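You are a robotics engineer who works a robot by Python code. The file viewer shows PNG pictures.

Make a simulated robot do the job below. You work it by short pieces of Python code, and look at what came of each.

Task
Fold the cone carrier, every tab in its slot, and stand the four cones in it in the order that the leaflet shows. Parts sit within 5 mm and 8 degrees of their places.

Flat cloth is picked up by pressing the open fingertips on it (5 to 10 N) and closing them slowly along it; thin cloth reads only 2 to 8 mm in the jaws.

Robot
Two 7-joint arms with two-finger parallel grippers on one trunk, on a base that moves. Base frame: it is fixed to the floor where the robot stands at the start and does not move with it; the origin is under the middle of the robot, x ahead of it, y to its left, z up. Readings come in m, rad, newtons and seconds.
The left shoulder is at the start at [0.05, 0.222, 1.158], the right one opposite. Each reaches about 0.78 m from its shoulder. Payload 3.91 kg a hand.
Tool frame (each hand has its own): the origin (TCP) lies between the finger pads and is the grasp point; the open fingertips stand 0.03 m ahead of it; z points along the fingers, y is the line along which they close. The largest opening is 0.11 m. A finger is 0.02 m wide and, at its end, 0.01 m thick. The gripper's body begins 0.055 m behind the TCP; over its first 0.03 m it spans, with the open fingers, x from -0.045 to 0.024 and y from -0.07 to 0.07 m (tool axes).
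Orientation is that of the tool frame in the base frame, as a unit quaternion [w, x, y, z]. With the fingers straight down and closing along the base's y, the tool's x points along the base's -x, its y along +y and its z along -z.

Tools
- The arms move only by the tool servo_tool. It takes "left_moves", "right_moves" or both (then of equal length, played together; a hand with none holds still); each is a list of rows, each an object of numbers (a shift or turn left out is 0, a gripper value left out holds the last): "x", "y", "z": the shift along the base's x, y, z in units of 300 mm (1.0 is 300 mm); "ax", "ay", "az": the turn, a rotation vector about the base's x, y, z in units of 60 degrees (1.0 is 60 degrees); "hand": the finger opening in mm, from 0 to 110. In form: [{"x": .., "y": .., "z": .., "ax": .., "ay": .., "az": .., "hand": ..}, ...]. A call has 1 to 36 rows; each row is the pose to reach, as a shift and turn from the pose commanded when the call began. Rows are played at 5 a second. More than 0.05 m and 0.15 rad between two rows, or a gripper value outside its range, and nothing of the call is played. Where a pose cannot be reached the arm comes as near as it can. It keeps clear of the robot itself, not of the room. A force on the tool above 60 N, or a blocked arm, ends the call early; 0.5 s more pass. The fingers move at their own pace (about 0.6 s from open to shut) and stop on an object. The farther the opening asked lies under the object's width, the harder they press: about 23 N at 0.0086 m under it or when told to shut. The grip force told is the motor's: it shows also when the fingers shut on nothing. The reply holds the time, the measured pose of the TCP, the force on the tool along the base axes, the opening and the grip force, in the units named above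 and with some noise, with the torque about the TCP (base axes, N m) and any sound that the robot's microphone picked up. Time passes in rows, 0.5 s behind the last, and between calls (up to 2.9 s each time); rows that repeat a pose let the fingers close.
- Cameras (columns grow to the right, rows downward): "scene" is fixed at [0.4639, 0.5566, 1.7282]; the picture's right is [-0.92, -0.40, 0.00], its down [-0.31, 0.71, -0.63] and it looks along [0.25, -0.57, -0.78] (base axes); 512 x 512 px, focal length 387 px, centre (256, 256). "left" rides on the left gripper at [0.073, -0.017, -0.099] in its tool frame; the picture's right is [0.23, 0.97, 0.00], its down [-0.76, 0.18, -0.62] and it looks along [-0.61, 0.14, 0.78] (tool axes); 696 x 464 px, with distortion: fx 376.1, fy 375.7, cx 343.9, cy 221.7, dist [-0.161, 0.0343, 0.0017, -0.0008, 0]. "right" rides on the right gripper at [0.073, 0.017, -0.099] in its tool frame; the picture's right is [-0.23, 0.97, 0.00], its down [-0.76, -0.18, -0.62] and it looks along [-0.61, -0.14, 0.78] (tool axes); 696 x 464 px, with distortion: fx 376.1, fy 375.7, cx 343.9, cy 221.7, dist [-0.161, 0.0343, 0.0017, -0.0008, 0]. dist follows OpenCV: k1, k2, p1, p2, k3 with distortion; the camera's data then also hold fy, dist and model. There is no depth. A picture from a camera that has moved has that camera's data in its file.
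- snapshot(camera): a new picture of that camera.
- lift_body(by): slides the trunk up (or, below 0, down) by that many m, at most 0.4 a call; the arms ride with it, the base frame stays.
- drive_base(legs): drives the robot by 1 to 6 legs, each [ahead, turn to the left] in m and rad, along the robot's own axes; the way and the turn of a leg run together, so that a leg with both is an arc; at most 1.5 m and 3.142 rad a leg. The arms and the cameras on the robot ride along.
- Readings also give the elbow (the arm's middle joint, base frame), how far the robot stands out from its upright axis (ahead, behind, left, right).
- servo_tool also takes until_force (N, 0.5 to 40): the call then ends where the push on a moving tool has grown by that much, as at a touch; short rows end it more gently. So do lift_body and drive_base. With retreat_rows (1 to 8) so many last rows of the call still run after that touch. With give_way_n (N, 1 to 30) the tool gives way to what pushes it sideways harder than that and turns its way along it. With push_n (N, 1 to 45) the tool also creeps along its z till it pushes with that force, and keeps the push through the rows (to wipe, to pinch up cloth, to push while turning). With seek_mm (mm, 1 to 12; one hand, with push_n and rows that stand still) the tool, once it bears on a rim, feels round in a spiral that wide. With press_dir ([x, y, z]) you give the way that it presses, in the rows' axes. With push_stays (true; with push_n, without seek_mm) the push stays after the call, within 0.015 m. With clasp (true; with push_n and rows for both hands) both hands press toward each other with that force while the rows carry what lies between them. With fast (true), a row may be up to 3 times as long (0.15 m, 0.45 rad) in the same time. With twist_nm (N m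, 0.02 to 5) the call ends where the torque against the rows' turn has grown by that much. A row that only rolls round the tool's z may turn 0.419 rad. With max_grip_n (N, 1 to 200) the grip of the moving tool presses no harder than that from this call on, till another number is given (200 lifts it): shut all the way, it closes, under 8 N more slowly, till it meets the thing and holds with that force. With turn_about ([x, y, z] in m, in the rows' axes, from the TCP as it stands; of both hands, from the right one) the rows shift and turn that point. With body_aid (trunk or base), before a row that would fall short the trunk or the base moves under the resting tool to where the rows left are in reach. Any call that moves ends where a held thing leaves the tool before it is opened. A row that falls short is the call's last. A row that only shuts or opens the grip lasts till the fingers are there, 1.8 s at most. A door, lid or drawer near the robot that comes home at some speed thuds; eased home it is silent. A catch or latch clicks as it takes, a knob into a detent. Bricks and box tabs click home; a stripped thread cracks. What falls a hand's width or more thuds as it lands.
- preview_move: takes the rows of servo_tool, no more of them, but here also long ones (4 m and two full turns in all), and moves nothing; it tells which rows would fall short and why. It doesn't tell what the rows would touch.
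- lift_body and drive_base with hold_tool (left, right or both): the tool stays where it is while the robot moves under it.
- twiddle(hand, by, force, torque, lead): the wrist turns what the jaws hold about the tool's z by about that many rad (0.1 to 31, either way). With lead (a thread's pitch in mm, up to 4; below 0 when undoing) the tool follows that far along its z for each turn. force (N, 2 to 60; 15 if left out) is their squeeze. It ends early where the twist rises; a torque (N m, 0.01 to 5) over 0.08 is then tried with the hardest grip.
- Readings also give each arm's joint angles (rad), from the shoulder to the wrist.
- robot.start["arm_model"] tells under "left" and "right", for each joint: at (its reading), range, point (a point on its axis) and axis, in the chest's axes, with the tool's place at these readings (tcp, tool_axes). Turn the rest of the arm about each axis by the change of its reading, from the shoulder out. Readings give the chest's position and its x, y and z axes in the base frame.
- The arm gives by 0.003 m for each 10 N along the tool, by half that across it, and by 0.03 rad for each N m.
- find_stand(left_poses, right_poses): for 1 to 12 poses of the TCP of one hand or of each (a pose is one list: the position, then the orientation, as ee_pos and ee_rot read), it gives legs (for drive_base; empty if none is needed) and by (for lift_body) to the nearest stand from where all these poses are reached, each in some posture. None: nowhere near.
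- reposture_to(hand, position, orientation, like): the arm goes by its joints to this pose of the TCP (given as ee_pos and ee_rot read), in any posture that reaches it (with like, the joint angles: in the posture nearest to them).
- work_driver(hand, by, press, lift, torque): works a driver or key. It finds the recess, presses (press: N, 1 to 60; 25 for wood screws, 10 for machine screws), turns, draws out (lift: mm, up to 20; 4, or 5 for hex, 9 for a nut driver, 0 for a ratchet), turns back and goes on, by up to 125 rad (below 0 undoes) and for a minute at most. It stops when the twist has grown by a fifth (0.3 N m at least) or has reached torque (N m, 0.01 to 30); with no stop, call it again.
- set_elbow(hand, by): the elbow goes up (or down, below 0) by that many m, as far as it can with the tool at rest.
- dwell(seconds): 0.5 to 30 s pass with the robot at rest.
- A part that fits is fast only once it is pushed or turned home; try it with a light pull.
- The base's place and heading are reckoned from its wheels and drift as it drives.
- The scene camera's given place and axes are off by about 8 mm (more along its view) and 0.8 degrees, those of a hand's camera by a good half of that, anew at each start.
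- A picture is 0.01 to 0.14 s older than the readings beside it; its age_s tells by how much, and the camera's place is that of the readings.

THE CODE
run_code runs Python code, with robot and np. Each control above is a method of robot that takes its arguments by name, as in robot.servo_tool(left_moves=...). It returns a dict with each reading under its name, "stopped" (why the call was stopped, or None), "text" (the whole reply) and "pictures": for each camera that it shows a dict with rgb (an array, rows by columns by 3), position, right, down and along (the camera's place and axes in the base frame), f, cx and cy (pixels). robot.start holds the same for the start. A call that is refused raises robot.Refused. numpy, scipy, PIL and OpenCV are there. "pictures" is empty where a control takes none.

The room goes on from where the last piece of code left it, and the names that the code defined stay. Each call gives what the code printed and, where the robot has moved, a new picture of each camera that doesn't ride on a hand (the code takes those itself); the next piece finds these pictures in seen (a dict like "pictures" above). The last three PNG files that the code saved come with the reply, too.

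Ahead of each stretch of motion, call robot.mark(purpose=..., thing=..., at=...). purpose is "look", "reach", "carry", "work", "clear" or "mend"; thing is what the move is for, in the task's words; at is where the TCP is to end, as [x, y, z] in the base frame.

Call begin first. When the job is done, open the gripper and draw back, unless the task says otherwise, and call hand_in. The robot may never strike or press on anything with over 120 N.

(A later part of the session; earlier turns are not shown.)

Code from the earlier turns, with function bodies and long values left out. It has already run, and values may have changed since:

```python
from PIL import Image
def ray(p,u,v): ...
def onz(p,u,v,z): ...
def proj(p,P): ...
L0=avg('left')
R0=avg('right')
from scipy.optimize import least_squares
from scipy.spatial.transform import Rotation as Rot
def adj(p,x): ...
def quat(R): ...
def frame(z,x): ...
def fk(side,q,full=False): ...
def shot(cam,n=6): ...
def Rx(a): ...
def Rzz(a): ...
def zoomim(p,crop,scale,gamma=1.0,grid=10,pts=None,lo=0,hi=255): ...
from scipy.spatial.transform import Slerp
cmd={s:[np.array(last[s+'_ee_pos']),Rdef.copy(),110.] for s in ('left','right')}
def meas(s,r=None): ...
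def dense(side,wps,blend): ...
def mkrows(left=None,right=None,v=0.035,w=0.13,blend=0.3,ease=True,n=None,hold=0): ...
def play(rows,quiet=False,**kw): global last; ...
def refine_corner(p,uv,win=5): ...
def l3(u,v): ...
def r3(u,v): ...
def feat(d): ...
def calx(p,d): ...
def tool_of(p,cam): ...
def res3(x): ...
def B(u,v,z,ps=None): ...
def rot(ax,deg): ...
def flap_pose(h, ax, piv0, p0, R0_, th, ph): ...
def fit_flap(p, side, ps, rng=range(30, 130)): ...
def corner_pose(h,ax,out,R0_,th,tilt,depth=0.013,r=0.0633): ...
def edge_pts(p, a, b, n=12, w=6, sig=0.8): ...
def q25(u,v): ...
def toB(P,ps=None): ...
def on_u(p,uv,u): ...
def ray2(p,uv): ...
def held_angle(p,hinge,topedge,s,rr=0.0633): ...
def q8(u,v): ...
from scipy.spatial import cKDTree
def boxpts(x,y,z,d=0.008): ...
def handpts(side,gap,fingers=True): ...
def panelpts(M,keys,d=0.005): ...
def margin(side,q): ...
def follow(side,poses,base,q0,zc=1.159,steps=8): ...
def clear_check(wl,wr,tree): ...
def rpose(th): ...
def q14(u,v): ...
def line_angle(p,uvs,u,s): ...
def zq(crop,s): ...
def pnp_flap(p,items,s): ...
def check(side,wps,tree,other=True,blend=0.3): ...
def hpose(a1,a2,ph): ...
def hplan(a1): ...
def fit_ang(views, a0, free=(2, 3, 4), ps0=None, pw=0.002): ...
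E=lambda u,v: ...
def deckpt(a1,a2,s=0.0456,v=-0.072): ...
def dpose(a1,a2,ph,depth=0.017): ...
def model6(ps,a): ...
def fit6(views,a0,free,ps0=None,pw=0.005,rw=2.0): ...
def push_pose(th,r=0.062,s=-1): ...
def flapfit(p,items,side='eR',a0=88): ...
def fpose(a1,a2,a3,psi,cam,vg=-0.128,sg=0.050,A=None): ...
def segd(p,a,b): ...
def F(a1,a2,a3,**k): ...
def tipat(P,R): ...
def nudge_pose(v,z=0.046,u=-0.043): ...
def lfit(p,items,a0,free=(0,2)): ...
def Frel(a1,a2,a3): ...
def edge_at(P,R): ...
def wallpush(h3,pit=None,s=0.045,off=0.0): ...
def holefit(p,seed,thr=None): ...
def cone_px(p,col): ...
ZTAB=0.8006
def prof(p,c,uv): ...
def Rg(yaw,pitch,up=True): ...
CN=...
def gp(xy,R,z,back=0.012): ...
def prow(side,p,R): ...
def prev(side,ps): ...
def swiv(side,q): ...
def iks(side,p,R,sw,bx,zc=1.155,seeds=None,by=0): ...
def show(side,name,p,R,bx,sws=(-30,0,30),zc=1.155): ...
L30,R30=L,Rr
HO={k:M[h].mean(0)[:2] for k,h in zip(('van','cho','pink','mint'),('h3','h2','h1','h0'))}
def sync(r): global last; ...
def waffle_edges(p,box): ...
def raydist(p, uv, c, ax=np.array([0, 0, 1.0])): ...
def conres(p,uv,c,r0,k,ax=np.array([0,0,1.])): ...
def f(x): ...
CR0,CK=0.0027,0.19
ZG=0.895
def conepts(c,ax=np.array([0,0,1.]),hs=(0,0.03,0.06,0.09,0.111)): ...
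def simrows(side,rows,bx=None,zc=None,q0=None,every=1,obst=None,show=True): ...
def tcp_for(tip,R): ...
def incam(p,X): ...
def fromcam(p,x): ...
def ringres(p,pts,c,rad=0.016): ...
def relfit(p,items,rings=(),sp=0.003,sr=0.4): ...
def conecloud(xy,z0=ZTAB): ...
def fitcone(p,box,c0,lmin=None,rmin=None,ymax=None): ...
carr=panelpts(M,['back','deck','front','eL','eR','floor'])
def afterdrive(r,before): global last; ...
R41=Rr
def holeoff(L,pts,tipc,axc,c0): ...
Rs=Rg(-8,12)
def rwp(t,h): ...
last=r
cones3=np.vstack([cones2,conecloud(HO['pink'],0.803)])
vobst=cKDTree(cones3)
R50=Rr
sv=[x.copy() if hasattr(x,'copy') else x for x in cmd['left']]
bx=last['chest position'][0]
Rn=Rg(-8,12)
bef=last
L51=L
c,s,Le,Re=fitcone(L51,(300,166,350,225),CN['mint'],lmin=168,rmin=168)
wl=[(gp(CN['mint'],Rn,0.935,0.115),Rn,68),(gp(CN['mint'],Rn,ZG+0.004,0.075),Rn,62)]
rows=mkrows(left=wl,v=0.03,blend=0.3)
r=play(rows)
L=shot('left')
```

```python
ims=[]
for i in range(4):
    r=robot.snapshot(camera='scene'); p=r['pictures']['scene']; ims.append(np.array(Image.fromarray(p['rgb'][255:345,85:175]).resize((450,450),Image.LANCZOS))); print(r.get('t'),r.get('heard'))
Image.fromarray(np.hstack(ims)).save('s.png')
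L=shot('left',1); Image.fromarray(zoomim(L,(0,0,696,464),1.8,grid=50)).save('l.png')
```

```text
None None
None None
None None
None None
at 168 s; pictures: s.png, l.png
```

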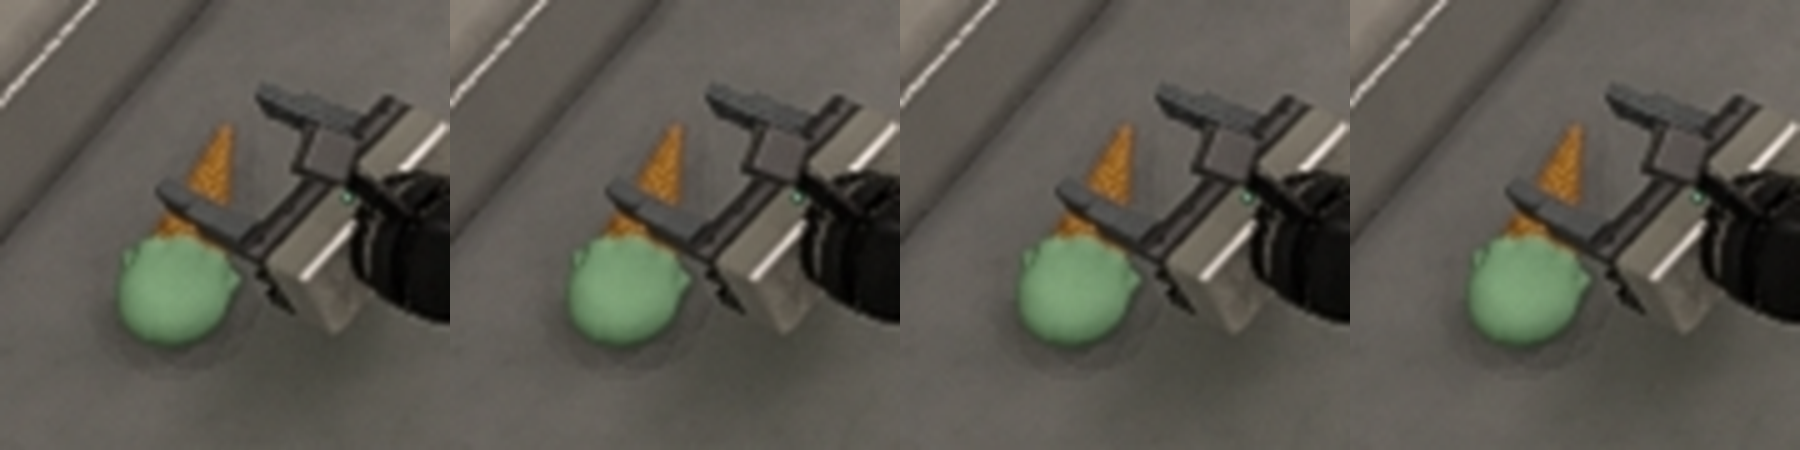

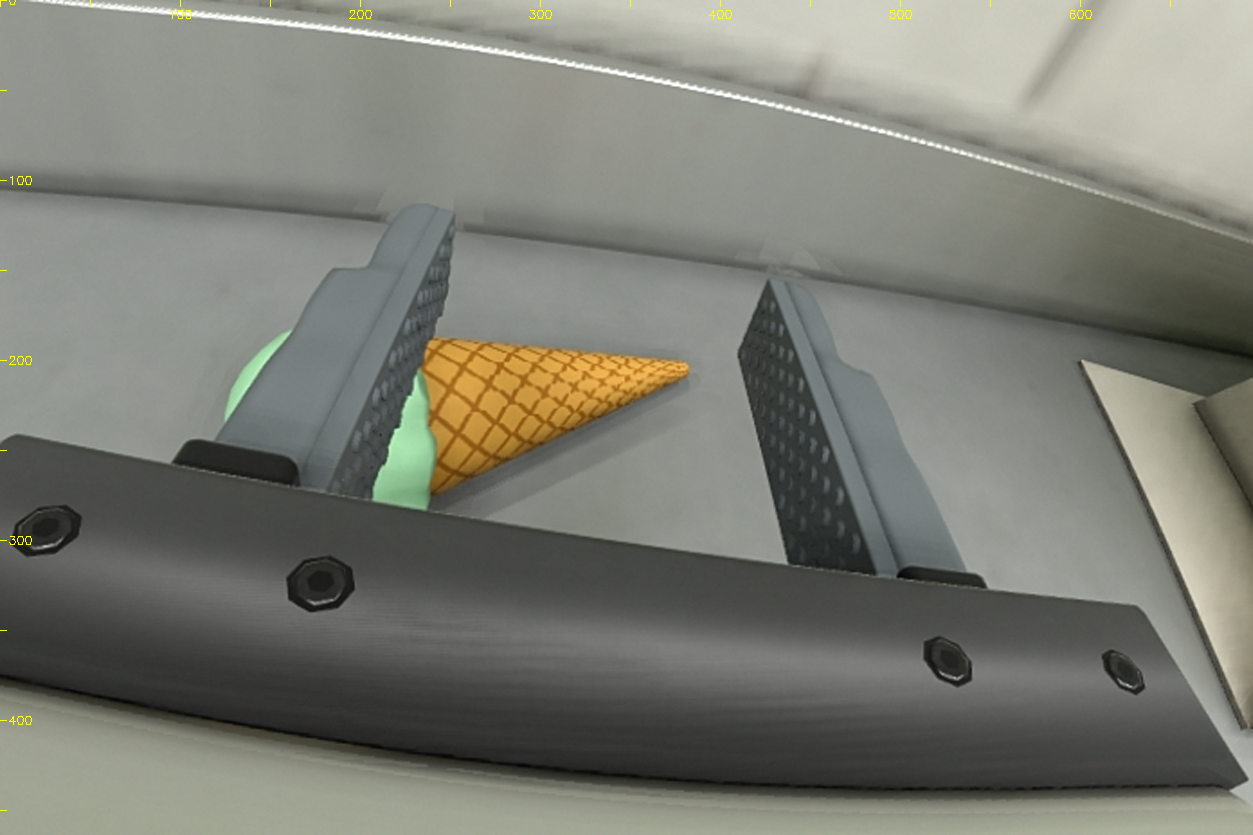

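```python
L=shot('left'); L53=L; S=shot('scene'); S53=S
Image.fromarray(zoomim(L,(110,160,400,300),4.4,grid=10)).save('l.png')
Image.fromarray(zoomim(S,(270,200,512,512),3.4,grid=20,gamma=0.7)).save('s.png')
Image.fromarray(zoomim(L30,(420,0,696,260),4,grid=20,gamma=0.7)).save('l2.png')
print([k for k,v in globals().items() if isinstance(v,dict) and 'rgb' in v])
```

```text
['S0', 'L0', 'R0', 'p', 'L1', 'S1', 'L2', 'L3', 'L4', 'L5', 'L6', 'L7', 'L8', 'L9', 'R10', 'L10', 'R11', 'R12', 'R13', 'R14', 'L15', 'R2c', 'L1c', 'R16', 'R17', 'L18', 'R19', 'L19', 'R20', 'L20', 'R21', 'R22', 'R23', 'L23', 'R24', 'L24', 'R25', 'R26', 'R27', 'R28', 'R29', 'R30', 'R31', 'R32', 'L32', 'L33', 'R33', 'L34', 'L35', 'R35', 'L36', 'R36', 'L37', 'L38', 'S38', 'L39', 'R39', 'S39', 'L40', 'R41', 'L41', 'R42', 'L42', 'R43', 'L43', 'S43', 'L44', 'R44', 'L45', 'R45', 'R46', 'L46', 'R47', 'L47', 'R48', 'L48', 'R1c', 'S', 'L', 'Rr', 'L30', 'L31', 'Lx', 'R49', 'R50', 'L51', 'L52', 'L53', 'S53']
at 168 s; pictures: l.png, s.png, l2.png
```

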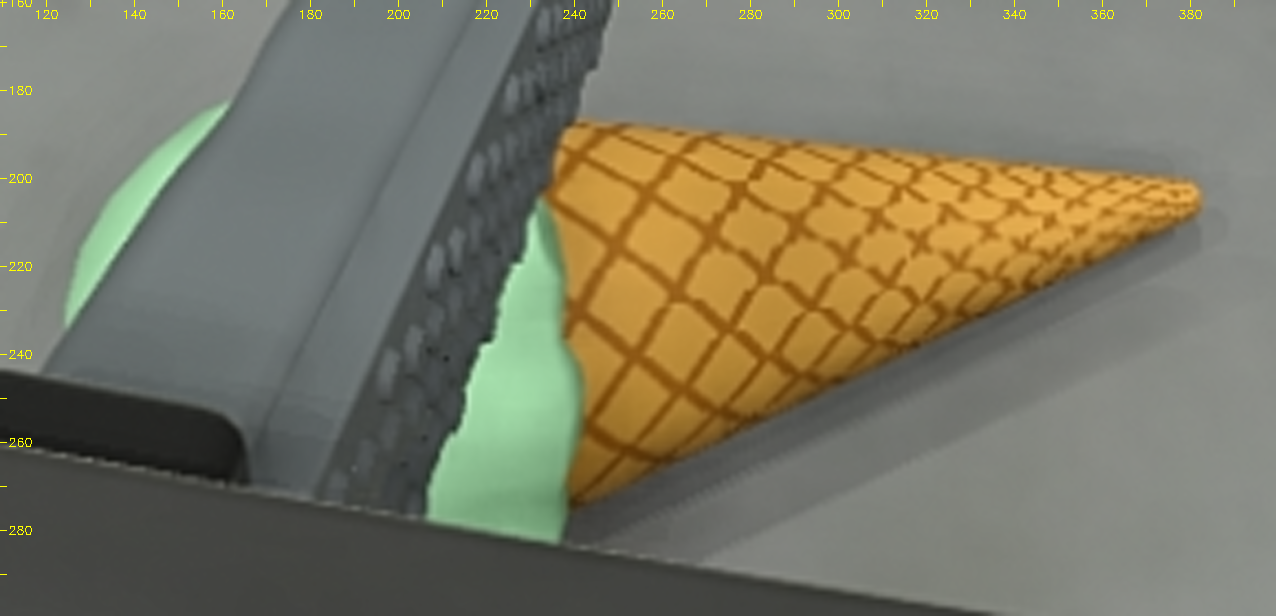

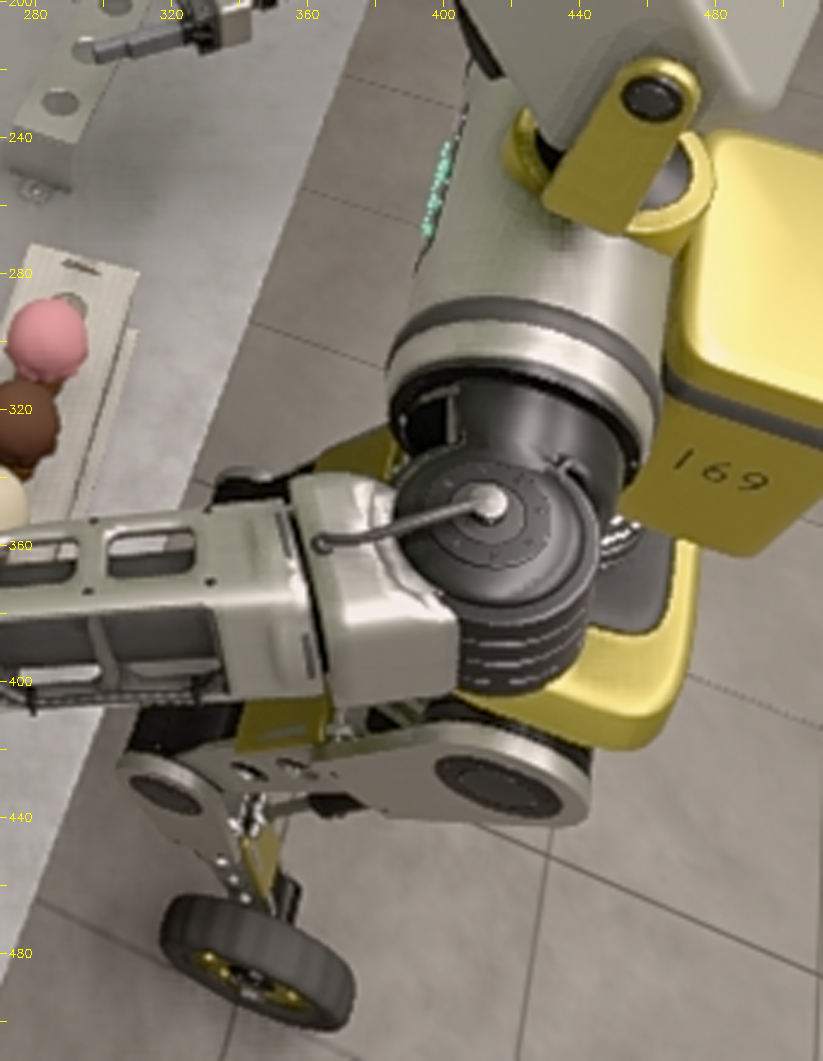

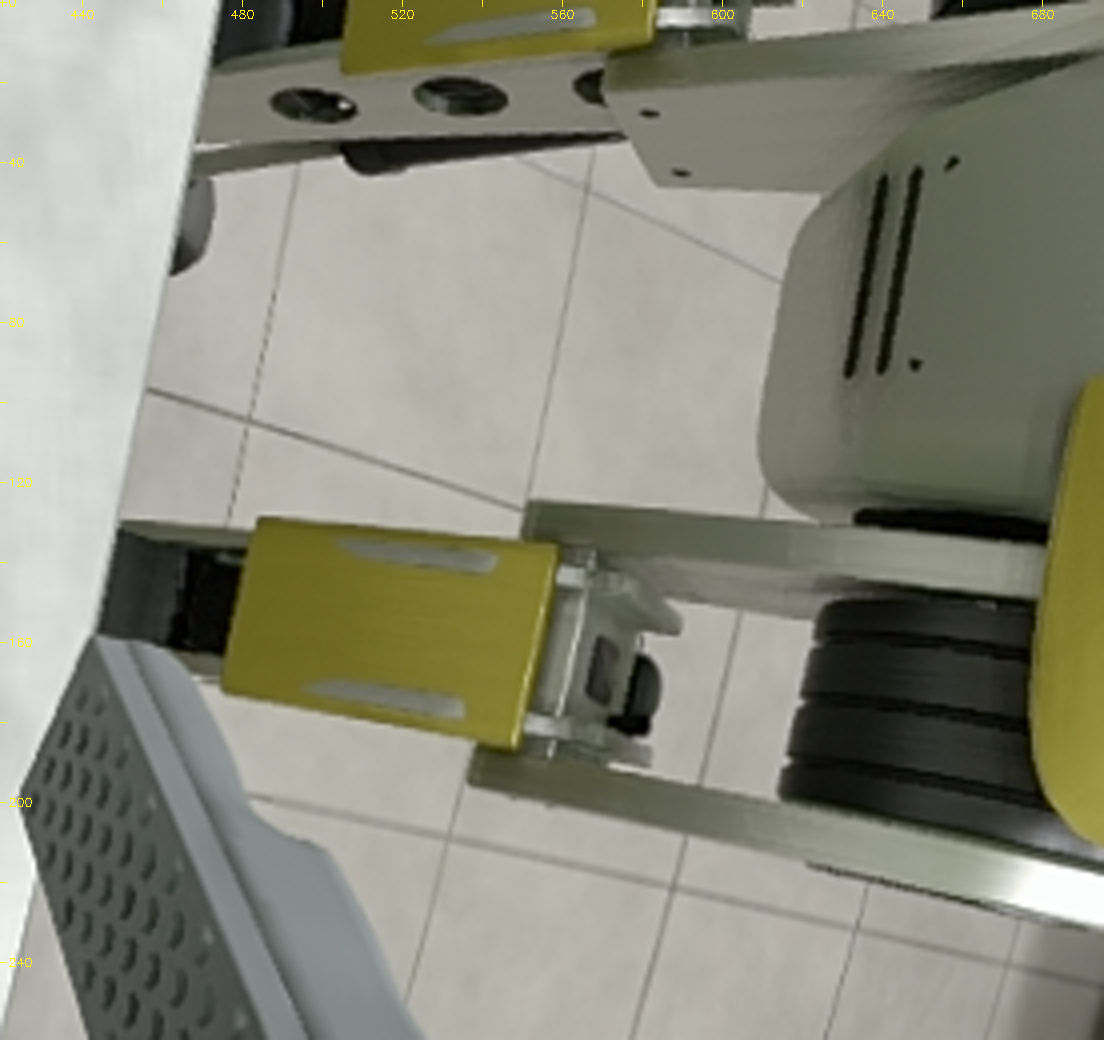

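```python
Lsh=adj(L30,np.r_[0.06,-0.002,0,0,0,0])
def tri2(obs):
    A=np.zeros((3,3));b=np.zeros(3); rs=[ray(p,u,v) for p,u,v in obs]
    for o,d in rs: Q=np.eye(3)-np.outer(d,d); A+=Q; b+=Q@o
    X=np.linalg.solve(A,b); return X,[round(float(np.linalg.norm(np.cross(X-o,d))),4) for o,d in rs]
K1,e=tri2([(Lsh,475,172),(S53,339,420)]); print('plate corner',K1,e)
K2,e=tri2([(Lsh,548,186),(S53,365,418)]); print('plate rear corner',K2,e)
def ony(p,u,v,y):
    o,d=ray(p,u,v); return o+d*(y-o[1])/d[1]
yk=K1[1]+0.01
print('knee axis',ony(S53,318.5,431,yk),'knee front',ony(S53,304,425,yk),'hip',ony(S53,416,431,yk),'pelvis corner',ony(S53,400,410,yk+0.02))
print('wheel',[onz(S53,u,v,0.09).round(3) for u,v in((317,472),(374,492),(343,488))])
print('chest front',[ony(S53,392,280,y).round(3) for y in(0.05,0.1)],ony(S53,384,312,0.12))
# lying cone
Le,Re=None,None
im=np.asarray(L53['rgb'],float); sat=(im[...,0]-im[...,2])/(im[...,0]+im[...,2]+1); m=(sat>0.2)&(im[...,1]<0.9*im[...,0])
uv=[]
for x in range(248,376,4):
    ys=np.nonzero(m[175:290,x])[0]+175; uv+=[(x,ys[0]-0.5),(x,ys[-1]+0.5)]
uv=np.array(uv)
def axof(az,el): return np.array([np.cos(az)*np.cos(el),np.sin(az)*np.cos(el),np.sin(el)])
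def f(x):
    t=np.r_[x[:2],ZTAB+0.0026]; return np.r_[conres(L53,uv,t,CR0,CK,axof(x[2],x[3]))[0]*1000,(proj(L53,t)[0]-(381.3,204.5))*0.5]
so=least_squares(f,[1.07,0.095,np.radians(108),0.2],x_scale=[1e-3,1e-3,1e-2,1e-2]); print(so.x[:2],np.degrees(so.x[2:]),np.std(so.fun))
MT=np.r_[so.x[:2],ZTAB+0.0026]; MA=axof(*so.x[2:]); print('scoop',MT+0.13*MA,'grip',MT+0.092*MA, proj(S53,np.array([MT,MT+0.13*MA])))
print('backsplash foot',[onz(L53,u,v,ZTAB).round(3) for u,v in((20,107),(200,121),(300,136),(400,153),(600,183))])
print('leaflet foot',onz(L53,601,201,ZTAB),onz(L53,692,404,ZTAB))
```

```text
plate corner [0.3762 0.1474 0.5962] [0.0035, 0.0035]
plate rear corner [0.3221 0.1492 0.6929] [0.0022, 0.0022]
knee axis [0.4143 0.1574 0.4756] knee front [0.4609 0.1574 0.4716] hip [0.2139 0.1574 0.7684] pelvis corner [0.2826 0.1774 0.8884]
wheel [array([0.361, 0.178, 0.09 ]), array([0.149, 0.156, 0.09 ]), array([0.257, 0.189, 0.09 ])]
chest front [array([0.393, 0.05 , 1.138]), array([0.4  , 0.1  , 1.196])] [0.3913 0.12   1.1276]
[1.072  0.0832] [115.538   10.8672] 0.17814507916958386
scoop [1.017  0.1984 0.8277] grip [1.0331 0.1648 0.8205] [[128.1727 279.9324]
 [117.5388 312.7506]]
backsplash foot [array([1.143, 0.347, 0.801]), array([1.143, 0.213, 0.801]), array([1.138, 0.138, 0.801]), array([1.133, 0.056, 0.801]), array([ 1.133, -0.171,  0.801])]
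leaflet foot [ 1.1062 -0.1529  0.8006] [ 0.9187 -0.1212  0.8006]
at 168 s; pictures: none, as the robot has not moved
```

```python
def withgrid(p,sc=1.5,g=0.55):
    pts=[]
    return zoomim(p,(0,0,696,464),sc,gamma=g,grid=50)
for nm in ('L0','R0','R41','L1','L2','R2c'):
    p=globals()[nm]; print(nm,np.round(p['position'],3),np.round(p['along'],2))
Image.fromarray(withgrid(L0)).save('a.png'); Image.fromarray(withgrid(R0)).save('b.png'); Image.fromarray(withgrid(R41)).save('c.png')
```

```text
L0 [0.224 0.15  1.265] [ 0.61  0.14 -0.78]
R0 [ 0.234 -0.131  1.276] [ 0.61 -0.14 -0.78]
R41 [ 0.326 -0.192  0.979] [ 0.71  0.51 -0.49]
L1 [0.456 0.156 1.264] [ 0.6   0.15 -0.79]
L2 [0.605 0.203 0.967] [-0.14  0.6  -0.79]
R2c [0.592 0.048 0.962] [-0.15 -0.6  -0.78]
at 168 s; pictures: a.png, b.png, c.png
```

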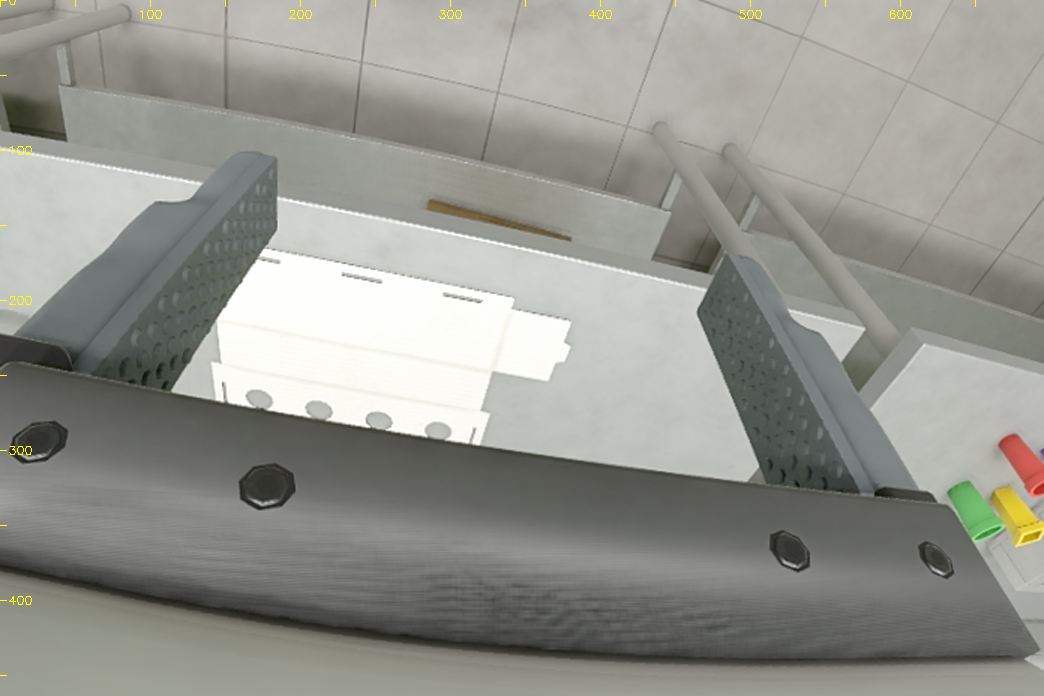

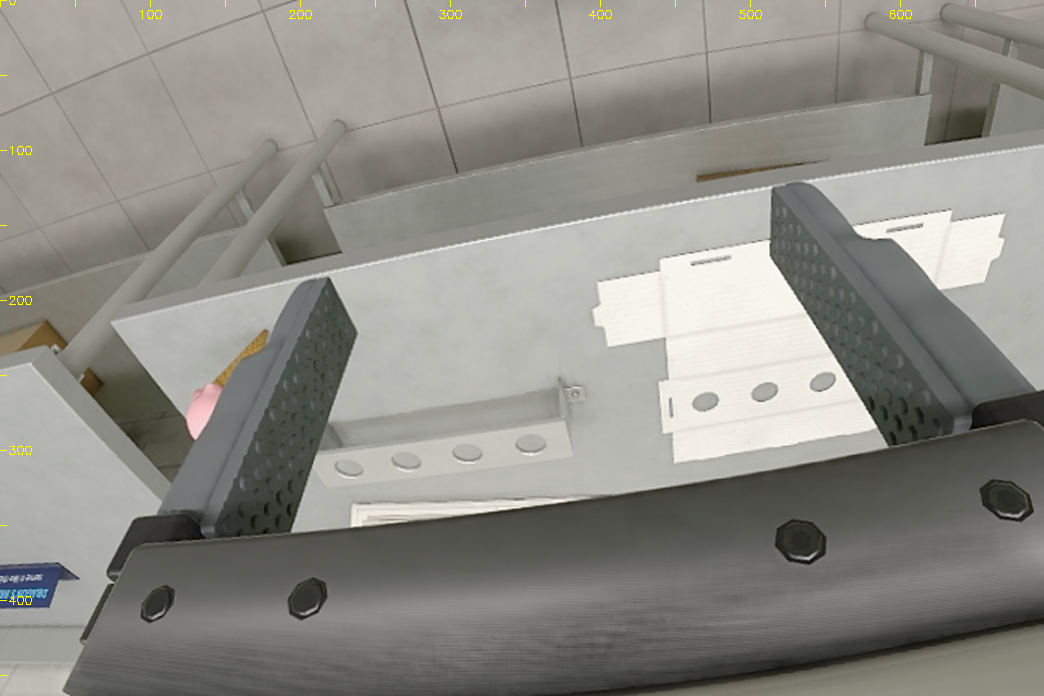

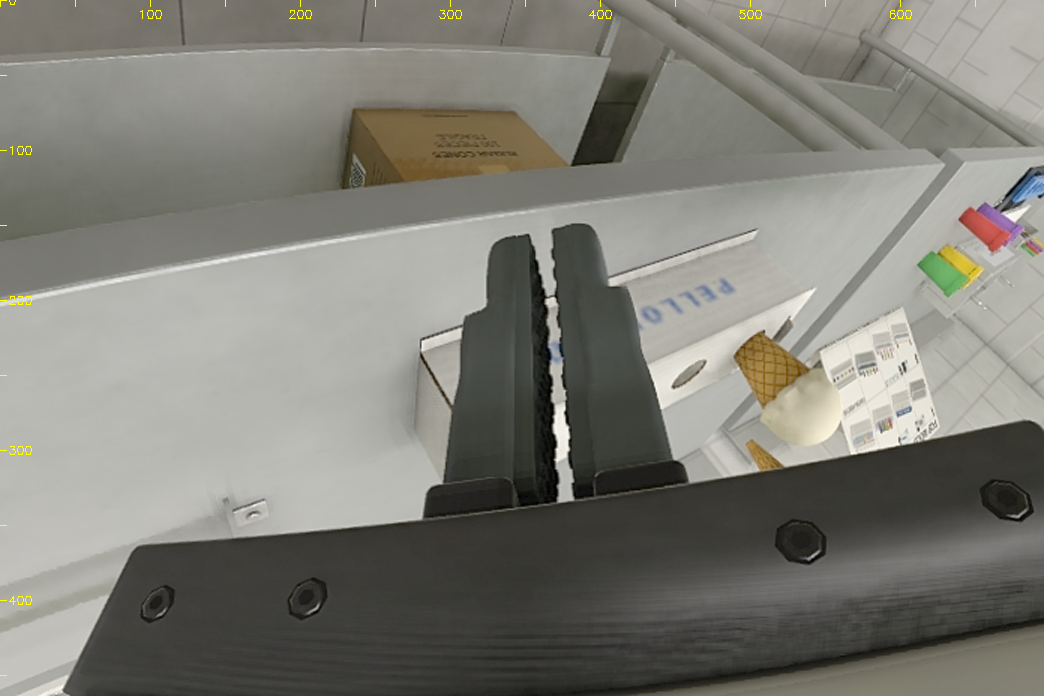

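```python
for nm,uv in (('pelvis front',(609,105)),('pelvis front r',(618,62)),('yellow cover',(677,165)),('hip motor',(617,180)),('side plate front',(538,192)),('inner plate front',(550,128))):
    print(nm,[np.round(onz(L30,*uv,z)[:2]-[0.228,0],3).tolist() for z in (0.65,0.7,0.75,0.8,0.85,0.9)])
print('table edge',[onz(L30,u,v,ZTAB).round(3) for u,v in((474,2),(445,150))])
def Rlie(ax,lean,tilt):
    # grasp of the lying cone: ax = its axis; lean about it toward +x; pitch the hand will have with the cone upright = tilt
    h=np.array([ax[0],ax[1],0]); h/=np.linalg.norm(h); s=np.cross(h,[0,0,1]); s*=np.sign(s[0]); dn=np.cross(ax,s); dn*=-np.sign(dn[2])
    n=dn*np.cos(np.radians(lean))+s*np.sin(np.radians(lean)); t=np.radians(tilt)
    return frame(n*np.cos(t)-ax*np.sin(t),ax),n
for lean,tilt in ((10,12),(14,14)):
    Rl,n=Rlie(MA,lean,tilt); pl=MT+0.095*MA-0.017*n
    for gap in (54,44):
        W=handpts('left',gap)@Rl.T+pl; print(lean,tilt,np.round(pl,4),'gap',gap,'lowest above counter %.4f'%(W[:,2].min()-ZTAB),'max x %.3f'%W[:,0].max())
    for b in (0.38,0.395):
        for sw in (0,30):
            for q in iks('left',pl,Rl,sw,b,1.155,seeds=[[1.4,0.3,-1.8,0.8,a,b_,c] for a,b_,c in((1.8,-1.2,-1),(1.8,-1.2,1),(-1.3,1.2,2),(-1.3,1.2,-2))]):
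                print('   b',b,'sw',sw,np.round(q,2),'elb',np.round(fk('left',q,True)[2][3]+[b,0,1.155],2))
```

```text
pelvis front [[-0.095, 0.004], [-0.038, 0.023], [0.02, 0.043], [0.077, 0.062], [0.135, 0.081], [0.192, 0.101]]
pelvis front r [[-0.098, -0.067], [-0.04, -0.04], [0.017, -0.012], [0.075, 0.015], [0.133, 0.043], [0.191, 0.07]]
yellow cover [[-0.305, 0.056], [-0.224, 0.069], [-0.143, 0.083], [-0.062, 0.096], [0.019, 0.11], [0.101, 0.123]]
hip motor [[-0.151, 0.114], [-0.087, 0.121], [-0.023, 0.128], [0.041, 0.135], [0.104, 0.142], [0.168, 0.149]]
side plate front [[0.011, 0.163], [0.057, 0.164], [0.102, 0.166], [0.148, 0.167], [0.193, 0.168], [0.239, 0.17]]
inner plate front [[0.015, 0.068], [0.06, 0.081], [0.105, 0.093], [0.15, 0.105], [0.195, 0.117], [0.24, 0.129]]
table edge [array([0.484, 0.019, 0.801]), array([0.485, 0.149, 0.801])]
10 12 [1.0305 0.1633 0.8376] gap 54 lowest above counter 0.0024 max x 1.103
10 12 [1.0305 0.1633 0.8376] gap 44 lowest above counter 0.0032 max x 1.103
   b 0.395 sw 0 [ 1.35  0.15 -1.6   0.56  1.38 -1.22 -0.71] elb [0.73 0.25 1.09]
   b 0.395 sw 0 [ 1.35  0.15 -1.6   0.56 -1.76  1.22  2.43] elb [0.73 0.25 1.09]
   b 0.395 sw 30 [ 1.48  0.11 -2.12  0.56  1.89 -1.08 -0.72] elb [0.74 0.24 1.12]
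   b 0.395 sw 30 [ 1.48  0.11 -2.12  0.56 -1.25  1.08  2.42] elb [0.74 0.24 1.12]
14 14 [1.0294 0.1628 0.8373] gap 54 lowest above counter -0.0002 max x 1.096
14 14 [1.0294 0.1628 0.8373] gap 44 lowest above counter 0.0010 max x 1.096
   b 0.38 sw 0 [ 1.34  0.15 -1.6   0.55  1.35 -1.15 -0.72] elb [0.72 0.25 1.09]
   b 0.38 sw 0 [ 1.34  0.15 -1.6   0.55 -1.79  1.15  2.42] elb [0.72 0.25 1.09]
   b 0.38 sw 30 [ 1.48  0.11 -2.12  0.55  1.86 -1.   -0.72] elb [0.73 0.24 1.12]
   b 0.38 sw 30 [ 1.48  0.11 -2.12  0.55 -1.28  1.    2.42] elb [0.73 0.24 1.12]
   b 0.395 sw 0 [ 1.34  0.24 -1.6   0.75  1.31 -1.17 -0.61] elb [0.73 0.27 1.09]
   b 0.395 sw 0 [ 1.34  0.24 -1.6   0.75 -1.83  1.17  2.53] elb [0.73 0.27 1.09]
   b 0.395 sw 30 [ 1.52  0.19 -2.13  0.75  1.79 -0.97 -0.6 ] elb [0.74 0.26 1.13]
   b 0.395 sw 30 [ 1.52  0.19 -2.13  0.75 -1.35  0.97  2.54] elb [0.74 0.26 1.13]
at 168 s; pictures: none, as the robot has not moved
```

```python
for lean,tilt in ((0,12),(5,12),(10,12)):
    Rl,n=Rlie(MA,lean,tilt); pl=MT+0.095*MA-0.015*n
    r=robot.find_stand(left_poses=[[float(x) for x in np.r_[pl,quat(Rl)]],[float(x) for x in np.r_[pl+[0,0,0.05],quat(Rl)]]]); print(lean,r['text'] if r else r)
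print('vents mid at y=0',ony(L30,637.5,68,0.0)-[0.228,0,0],ony(L30,646.5,67,0.0)-[0.228,0,0])
for y in (0.05,0.06,0.07): print('side',y,ony(L30,628,128,y)-[0.228,0,0])
print('R inner plate screw',[(y,np.round(ony(L30,582,28.5,y)-[0.228,0,0],3)) for y in(-0.07,-0.08,-0.09)])
print('L thigh plate inner',onz(L30,484,129.5,0.596),onz(L30,559,136.5,0.693),'R thigh plate inner',onz(L30,505,18,0.596),onz(L30,583,11,0.693))
```

```text
0 legs: [[0.0, -1.571], [-0.15, 0.0]]
by: -0.1
5 legs: [[0.0, -1.571], [-0.15, 0.0]]
by: -0.1
10 legs: [[0.0, -1.571], [-0.15, 0.0]]
by: -0.1
vents mid at y=0 [0.0179 0.     0.7795] [0.0167 0.     0.7902]
side 0.05 [-0.0623  0.05    0.7189]
side 0.06 [-0.0244  0.06    0.7487]
side 0.07 [0.0136 0.07   0.7785]
R inner plate screw [(-0.07, array([ 0.021, -0.07 ,  0.684])), (-0.08, array([ 0.005, -0.08 ,  0.667])), (-0.09, array([-0.011, -0.09 ,  0.651]))]
L thigh plate inner [0.3182 0.0872 0.596 ] [0.2634 0.0859 0.693 ] R thigh plate inner [ 0.3175 -0.0859  0.596 ] [ 0.2606 -0.0883  0.693 ]
at 168 s; pictures: scene
```

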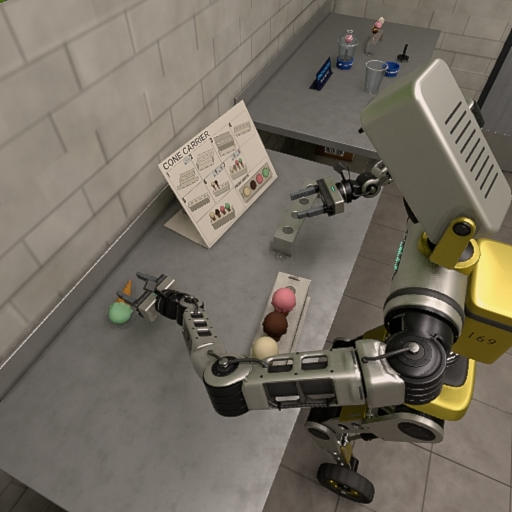

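```python
print('leaflet foot',onz(R50,447,39,ZTAB),onz(R50,690,94,ZTAB))
def lying(t,a):
    P=conecloud((0,0),0.0); Q=frame(a,[0,0,1]); return P@Q.T+t
mintc=lying(MT,MA)
wall=boxpts((1.13,1.16),(-0.2,0.45),(0.80,1.2),0.01)
leaf=boxpts((0.90,1.11),(-0.55,-0.115),(0.80,1.08),0.015)
ob5=cKDTree(np.vstack([mintc,wall,leaf,cones3,carr]))
DF=0.132; bx=last['chest position'][0]
Rl,nl=Rlie(MA,6,13); pl=MT+0.0955*MA-0.0155*nl; ppre=pl-0.075*Rl[:,2]; print(pl,ppre)
for gap in (56,44): print(gap,(handpts('left',gap)@Rl.T+pl)[:,2].min()-ZTAB, cKDTree(mintc).query(handpts('left',gap)@Rl.T+pl)[0].min())
qpre=iks('left',ppre-[DF,0,0],Rl,25,bx,1.155,seeds=[[1.4,0.3,-1.9,0.8,1.7,-1.2,-0.7]])[0]; print(np.round(qpre,2))
ql=np.array(last['left_joint angles']); ch=np.array(last['chest position']); p0,R0_=fk('left',ql)
for t in np.linspace(0,1,9):
    p,R=fk('left',ql+(qpre-ql)*t); W=handpts('left',62)@R.T+p+ch; print(round(t,2),np.round(p+ch,3),np.round(R[:,2],2),np.round(R[:,0],2),'clr %.3f'%ob5.query(W)[0].min(),'minz %.3f'%W[:,2].min())
Rm_=Slerp([0,1],Rot.from_matrix([cmd['left'][1],Rl]))
wl=[(cmd['left'][0]+[-0.02,0.003,0.04],Rm_(0.22).as_matrix(),62),([0.915,0.16,0.935],Rm_(0.7).as_matrix(),60),(ppre-[DF,0,0],Rl,58)]
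rows=mkrows(left=wl,v=0.035,blend=0.35); q=simrows('left',rows,obst=ob5)
```

```text
leaflet foot [ 0.9222 -0.1127  0.8006] [ 0.8773 -0.4157  0.8006]
[1.0314 0.1645 0.8363] [1.0233 0.1638 0.9109]
56 0.0031517246044563407 0.005903678938542792
44 0.003767648306633564 0.0012481754813503613
[ 1.67  0.31 -2.04  0.95  1.85 -1.19 -0.55]
0.0 [0.983 0.146 0.898] [ 0.97 -0.14 -0.21] [ 0.2  -0.03  0.98] clr 0.027 minz 0.865
0.12 [0.992 0.173 0.901] [ 0.96  0.01 -0.28] [0.28 0.22 0.94] clr 0.019 minz 0.860
0.25 [0.994 0.196 0.899] [ 0.91  0.14 -0.39] [0.29 0.45 0.84] clr 0.018 minz 0.857
0.38 [0.989 0.213 0.895] [ 0.83  0.24 -0.51] [0.25 0.66 0.71] clr 0.024 minz 0.854
0.5 [0.977 0.222 0.891] [ 0.71  0.29 -0.64] [0.16 0.82 0.55] clr 0.027 minz 0.845
0.62 [0.959 0.221 0.888] [ 0.57  0.29 -0.76] [0.04 0.92 0.38] clr 0.025 minz 0.841
0.75 [0.938 0.21  0.889] [ 0.42  0.25 -0.87] [-0.11  0.97  0.22] clr 0.030 minz 0.844
0.88 [0.915 0.19  0.896] [ 0.26  0.15 -0.95] [-0.26  0.96  0.08] clr 0.045 minz 0.856
1.0 [0.891 0.162 0.911] [ 0.11  0.01 -0.99] [-0.41  0.91 -0.04] clr 0.075 minz 0.878
0 [0.982 0.147 0.902] [ 1.31  0.45 -1.89  1.19 -0.32 -0.68 -1.05] dq 0.08 e 0.0000 elb [0.6  0.33 1.08]  armclr 0.063 handclr 0.030
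1 [0.978 0.148 0.91 ] [ 1.34  0.46 -1.88  1.23 -0.19 -0.74 -1.08] dq 0.13 e 0.0001 elb [0.6  0.33 1.09]  armclr 0.066 handclr 0.035
2 [0.973 0.148 0.92 ] [ 1.36  0.46 -1.86  1.29 -0.04 -0.83 -1.12] dq 0.15 e 0.0002 elb [0.61 0.34 1.09]  armclr 0.071 handclr 0.043
3 [0.968 0.149 0.929] [ 1.38  0.46 -1.82  1.32  0.09 -0.91 -1.13] dq 0.13 e 0.0002 elb [0.61 0.33 1.1 ]  armclr 0.078 handclr 0.051
4 [0.963 0.15  0.934] [ 1.39  0.45 -1.79  1.34  0.2  -0.99 -1.13] dq 0.11 e 0.0001 elb [0.61 0.33 1.1 ]  armclr 0.084 handclr 0.057
5 [0.957 0.151 0.937] [ 1.4   0.44 -1.75  1.34  0.29 -1.06 -1.11] dq 0.09 e 0.0001 elb [0.61 0.33 1.1 ]  armclr 0.089 handclr 0.062
6 [0.952 0.152 0.938] [ 1.4   0.42 -1.71  1.34  0.38 -1.13 -1.09] dq 0.09 e 0.0001 elb [0.61 0.32 1.1 ]  armclr 0.093 handclr 0.067
7 [0.946 0.153 0.938] [ 1.4   0.41 -1.67  1.33  0.46 -1.19 -1.06] dq 0.08 e 0.0001 elb [0.61 0.32 1.1 ]  armclr 0.097 handclr 0.073
8 [0.941 0.155 0.937] [ 1.39  0.4  -1.62  1.31  0.53 -1.25 -1.02] dq 0.08 e 0.0001 elb [0.62 0.32 1.1 ]  armclr 0.101 handclr 0.078
9 [0.935 0.156 0.937] [ 1.39  0.39 -1.58  1.29  0.61 -1.3  -0.99] dq 0.07 e 0.0001 elb [0.62 0.31 1.1 ]  armclr 0.105 handclr 0.084
10 [0.93  0.157 0.936] [ 1.39  0.38 -1.54  1.26  0.67 -1.35 -0.95] dq 0.07 e 0.0001 elb [0.62 0.31 1.1 ]  armclr 0.108 handclr 0.089
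11 [0.924 0.158 0.935] [ 1.38  0.37 -1.49  1.23  0.74 -1.4  -0.91] dq 0.07 e 0.0001 elb [0.62 0.31 1.1 ]  armclr 0.110 handclr 0.088
12 [0.919 0.159 0.934] [ 1.37  0.36 -1.45  1.2   0.8  -1.43 -0.87] dq 0.06 e 0.0001 elb [0.62 0.31 1.1 ]  armclr 0.112 handclr 0.087
13 [0.914 0.16  0.932] [ 1.37  0.35 -1.41  1.16  0.86 -1.47 -0.82] dq 0.06 e 0.0000 elb [0.62 0.3  1.1 ]  armclr 0.113 handclr 0.085
14 [0.909 0.161 0.929] [ 1.36  0.34 -1.37  1.12  0.92 -1.49 -0.78] dq 0.06 e 0.0000 elb [0.62 0.3  1.1 ]  armclr 0.112 handclr 0.082
15 [0.905 0.162 0.925] [ 1.35  0.33 -1.32  1.08  0.97 -1.52 -0.73] dq 0.05 e 0.0000 elb [0.62 0.3  1.1 ]  armclr 0.111 handclr 0.079
16 [0.9   0.162 0.92 ] [ 1.33  0.33 -1.28  1.03  1.03 -1.53 -0.69] dq 0.05 e 0.0000 elb [0.62 0.3  1.09]  armclr 0.110 handclr 0.077
17 [0.896 0.163 0.916] [ 1.32  0.33 -1.24  0.99  1.08 -1.55 -0.64] dq 0.05 e 0.0000 elb [0.62 0.3  1.09]  armclr 0.108 handclr 0.076
18 [0.893 0.164 0.912] [ 1.31  0.33 -1.21  0.97  1.11 -1.56 -0.61] dq 0.04 e 0.0000 elb [0.62 0.3  1.09]  armclr 0.106 handclr 0.076
19 [0.891 0.164 0.911] [ 1.3   0.33 -1.2   0.95  1.13 -1.56 -0.59] dq 0.02 e 0.0000 elb [0.62 0.3  1.09]  armclr 0.105 handclr 0.076
at 168 s; pictures: none, as the robot has not moved
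```

```python
rowsB=rows; qB=q.copy()
sv=[x.copy() if hasattr(x,'copy') else x for x in cmd['left']]
ob6=cKDTree(np.vstack([wall,leaf,cones3,carr]))
cmd['left']=[ppre.copy(),Rl.copy(),44.]
q=simrows('left',mkrows(left=[(pl,Rl)],v=0.02),bx=bx+DF,q0=qB,obst=ob6,every=3)
cmd['left']=[pl.copy(),Rl.copy(),44.]
CTl=Rl.T@(MT-pl); CAl=Rl.T@MA; print(CTl,CAl)
DB=0.32; Rp=Rg(13,13); ph=np.array([HO['mint'][0]+DB-0.03,HO['mint'][1],0.93])-Rp@CTl
Ru=Slerp([0,1],Rot.from_matrix([Rl,Rp]))
wl=[(pl+[-0.008,0,0.035],Ru(0.05).as_matrix()),([0.99,0.13,0.96],Ru(0.55).as_matrix()),([0.95,0.06,1.015],Ru(0.92).as_matrix()),(ph,Rp)]
rows=mkrows(left=wl,v=0.032,w=0.11,blend=0.4); q=simrows('left',rows,bx=bx+DF,q0=q,obst=ob6,every=2)
X=dense('left',wl,0.4); cl=[]
for a in X[::12]:
    R=Rot.from_rotvec(a[3:6]).as_matrix()@cmd['left'][1]; Pc=lying(a[:3]+R@CTl,R@CAl+1e-6); cl.append((round(ob6.query(Pc)[0].min(),3),round(Pc[:,2].min()-ZTAB,3)))
print(np.array(cl).T)
cmd['left']=sv
W=handpts('right',70)@cmd['right'][1].T+cmd['right'][0]+[DF+0.01,0,0]; print('right hand max x',W[:,0].max(),'min z',W[:,2].min())
```

```text
0 [1.024 0.164 0.905] [ 1.29  0.32 -1.2   0.94  1.13 -1.55 -0.59] dq 0.01 e 0.0000 elb [0.75 0.3  1.08]  armclr 0.072 handclr 0.030
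3 [1.029 0.164 0.856] [ 1.23  0.27 -1.22  0.82  1.1  -1.44 -0.64] dq 0.05 e 0.0001 elb [0.75 0.28 1.06]  armclr 0.066 handclr 0.025
5 [1.031 0.165 0.836] [ 1.21  0.24 -1.23  0.75  1.09 -1.39 -0.67] dq 0.02 e 0.0000 elb [0.75 0.28 1.06]  armclr 0.064 handclr 0.023
[-0.0896  0.      0.0366] [ 0.9744  0.     -0.225 ]
0 [1.029 0.165 0.847] [ 1.22  0.27 -1.24  0.82  1.08 -1.42 -0.65] dq 0.06 e 0.0000 elb [0.75 0.28 1.06]  armclr 0.068 handclr 0.026
2 [1.02  0.161 0.878] [ 1.26  0.32 -1.3   1.01  1.02 -1.5  -0.63] dq 0.09 e 0.0000 elb [0.75 0.3  1.07]  armclr 0.088 handclr 0.041
4 [1.013 0.154 0.898] [ 1.3   0.33 -1.37  1.16  0.93 -1.55 -0.65] dq 0.07 e 0.0000 elb [0.75 0.3  1.08]  armclr 0.111 handclr 0.058
6 [1.006 0.147 0.917] [ 1.34  0.34 -1.45  1.28  0.85 -1.6  -0.68] dq 0.06 e 0.0000 elb [0.75 0.3  1.09]  armclr 0.122 handclr 0.076
8 [0.999 0.139 0.934] [ 1.38  0.35 -1.52  1.4   0.77 -1.64 -0.72] dq 0.06 e 0.0000 elb [0.75 0.3  1.1 ]  armclr 0.126 handclr 0.088
10 [0.992 0.13  0.952] [ 1.43  0.35 -1.6   1.5   0.69 -1.68 -0.78] dq 0.05 e 0.0000 elb [0.75 0.3  1.11]  armclr 0.110 handclr 0.090
12 [0.983 0.117 0.969] [ 1.47  0.33 -1.68  1.6   0.6  -1.71 -0.83] dq 0.05 e 0.0000 elb [0.76 0.3  1.13]  armclr 0.100 handclr 0.084
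14 [0.972 0.099 0.984] [ 1.52  0.31 -1.76  1.69  0.52 -1.74 -0.9 ] dq 0.04 e 0.0000 elb [0.76 0.29 1.14]  armclr 0.098 handclr 0.092
16 [0.961 0.079 0.999] [ 1.57  0.28 -1.84  1.77  0.45 -1.77 -0.96] dq 0.04 e 0.0000 elb [0.76 0.29 1.15]  armclr 0.103 handclr 0.087
18 [0.941 0.048 1.014] [ 1.62  0.21 -1.9   1.84  0.39 -1.81 -1.03] dq 0.04 e 0.0001 elb [0.77 0.26 1.16]  armclr 0.114 handclr 0.067
20 [ 0.908 -0.003  1.022] [ 1.63  0.05 -1.91  1.85  0.38 -1.91 -1.06] dq 0.08 e 0.0001 elb [0.77 0.22 1.17]  armclr 0.120 handclr 0.039
22 [ 0.889 -0.031  1.025] [ 1.63 -0.04 -1.91  1.83  0.39 -1.95 -1.08] dq 0.03 e 0.0000 elb [0.77 0.19 1.17]  armclr 0.117 handclr 0.042
[[ 0.056  0.058  0.061  0.063  0.067  0.075  0.085  0.087  0.09   0.094  0.098  0.104  0.11   0.117  0.125  0.135  0.131  0.113  0.094  0.075  0.056]
 [-0.008 -0.     0.007  0.014  0.024  0.032  0.039  0.047  0.055  0.064  0.073  0.081  0.089  0.098  0.106  0.114  0.119  0.122  0.125  0.127  0.129]]
right hand max x 0.8622506963303105 min z 0.9336185009619554
at 168 s; pictures: none, as the robot has not moved
```

```python
robot.mark(purpose='mend',thing='mint cone',at=[float(x) for x in pl])
wl=[(cmd['left'][0]+[-0.02,0.003,0.04],Rm_(0.22).as_matrix(),62),([0.915,0.16,0.935],Rm_(0.7).as_matrix(),60),(ppre-[DF,0,0],Rl,58)]
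rows=mkrows(left=wl,v=0.035,w=0.14,blend=0.35)
r=play(rows); print(r['left_elbow'])
S=shot('scene'); Image.fromarray(zoomim(S,(60,200,512,512),2.6,grid=20,gamma=0.8)).save('s.png')
```

```text
stopped: None
t: 172.2
left_ee_pos: [0.892, 0.1632, 0.9116]
left_ee_rot: [0.045, 0.539, 0.841, 0.034]
left_contact_force: [-0.5, 0.3, -0.4]
left_moment: [0.03, 0.01, -0.01]
left_finger_gap: 0.0586
left_gripper_force: 0.1
left_joint angles: [1.299, 0.332, -1.196, 0.963, 1.127, -1.56, -0.576]
right_ee_pos: [0.67, -0.2661, 0.9658]
right_ee_rot: [-0.186, 0.742, 0.232, 0.601]
right_contact_force: [0.6, 0.2, -0.8]
right_moment: [0.02, 0.01, -0.01]
right_finger_gap: 0.0688
right_gripper_force: 0.0
right_joint angles: [0.534, 1.693, -1.255, 2.3, -1.611, -0.407, -0.346]
left joints allow a turn about the tool's z of: [2.443, -4.189]
chest position: [0.2888, -0.0013, 1.1552]
left meas-cmd mm [ 0.7 -0.6  0.7] deg [-0.1 -0.2  0.4]
right meas-cmd mm [ 0.   0.  -0.4] deg [-0.2 -0.1 -0.1]
[0.6156, 0.3013, 1.0821]
at 172 s; pictures: scene, s.png
```

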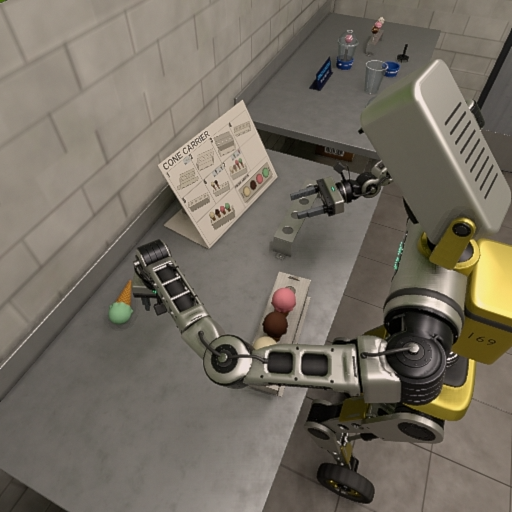

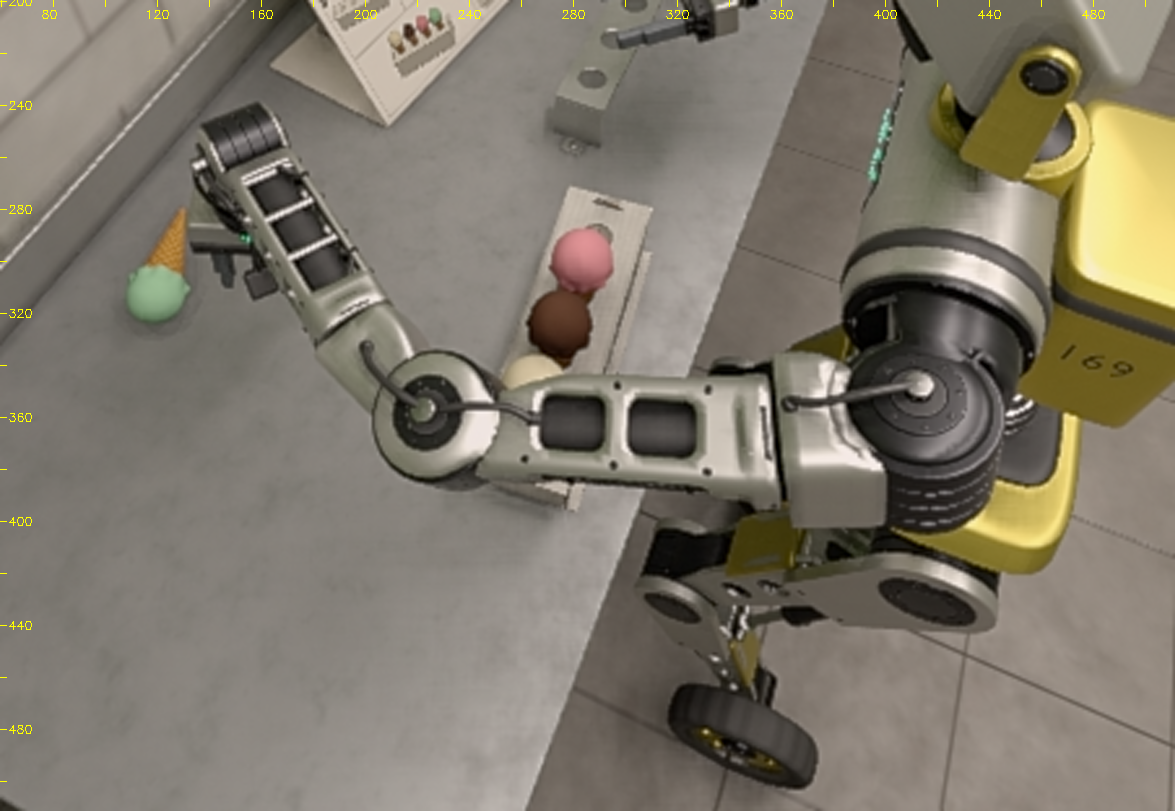

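```python
offs={s:meas(s)[0]-cmd[s][0] for s in('left','right')}; offR={s:meas(s)[1]@cmd[s][1].T for s in('left','right')}
def afterdrive2(r):
    global last; last=r
    for s in ('left','right'):
        p,R=meas(s); cmd[s][0]=p-offs[s]; cmd[s][1]=offR[s].T@R
r=robot.drive_base(legs=[[DF,0.0]]); afterdrive2(r); print(r['stopped'],r['robot x, y, heading'],r['chest position'],r.get('heard'),r['left_contact_force'],r['right_contact_force'],r['left_ee_pos'])
L=shot('left'); L54=L
Image.fromarray(zoomim(L,(100,0,600,380),2.4,pts=proj(L,conepts(MT,MA)),grid=20)).save('l.png')
```

```text
stopped in leg 1: the robot was blocked (the scanner: something stands in the base's way); the commanded pose is now the measured one [0.3457, -0.0045, 0.006] [0.3433, -0.001, 1.1542] None [0.0, -0.2, 0.0] [0.4, 0.0, 0.1] [0.9452, 0.1635, 0.9114]
at 176 s; pictures: scene, l.png
```

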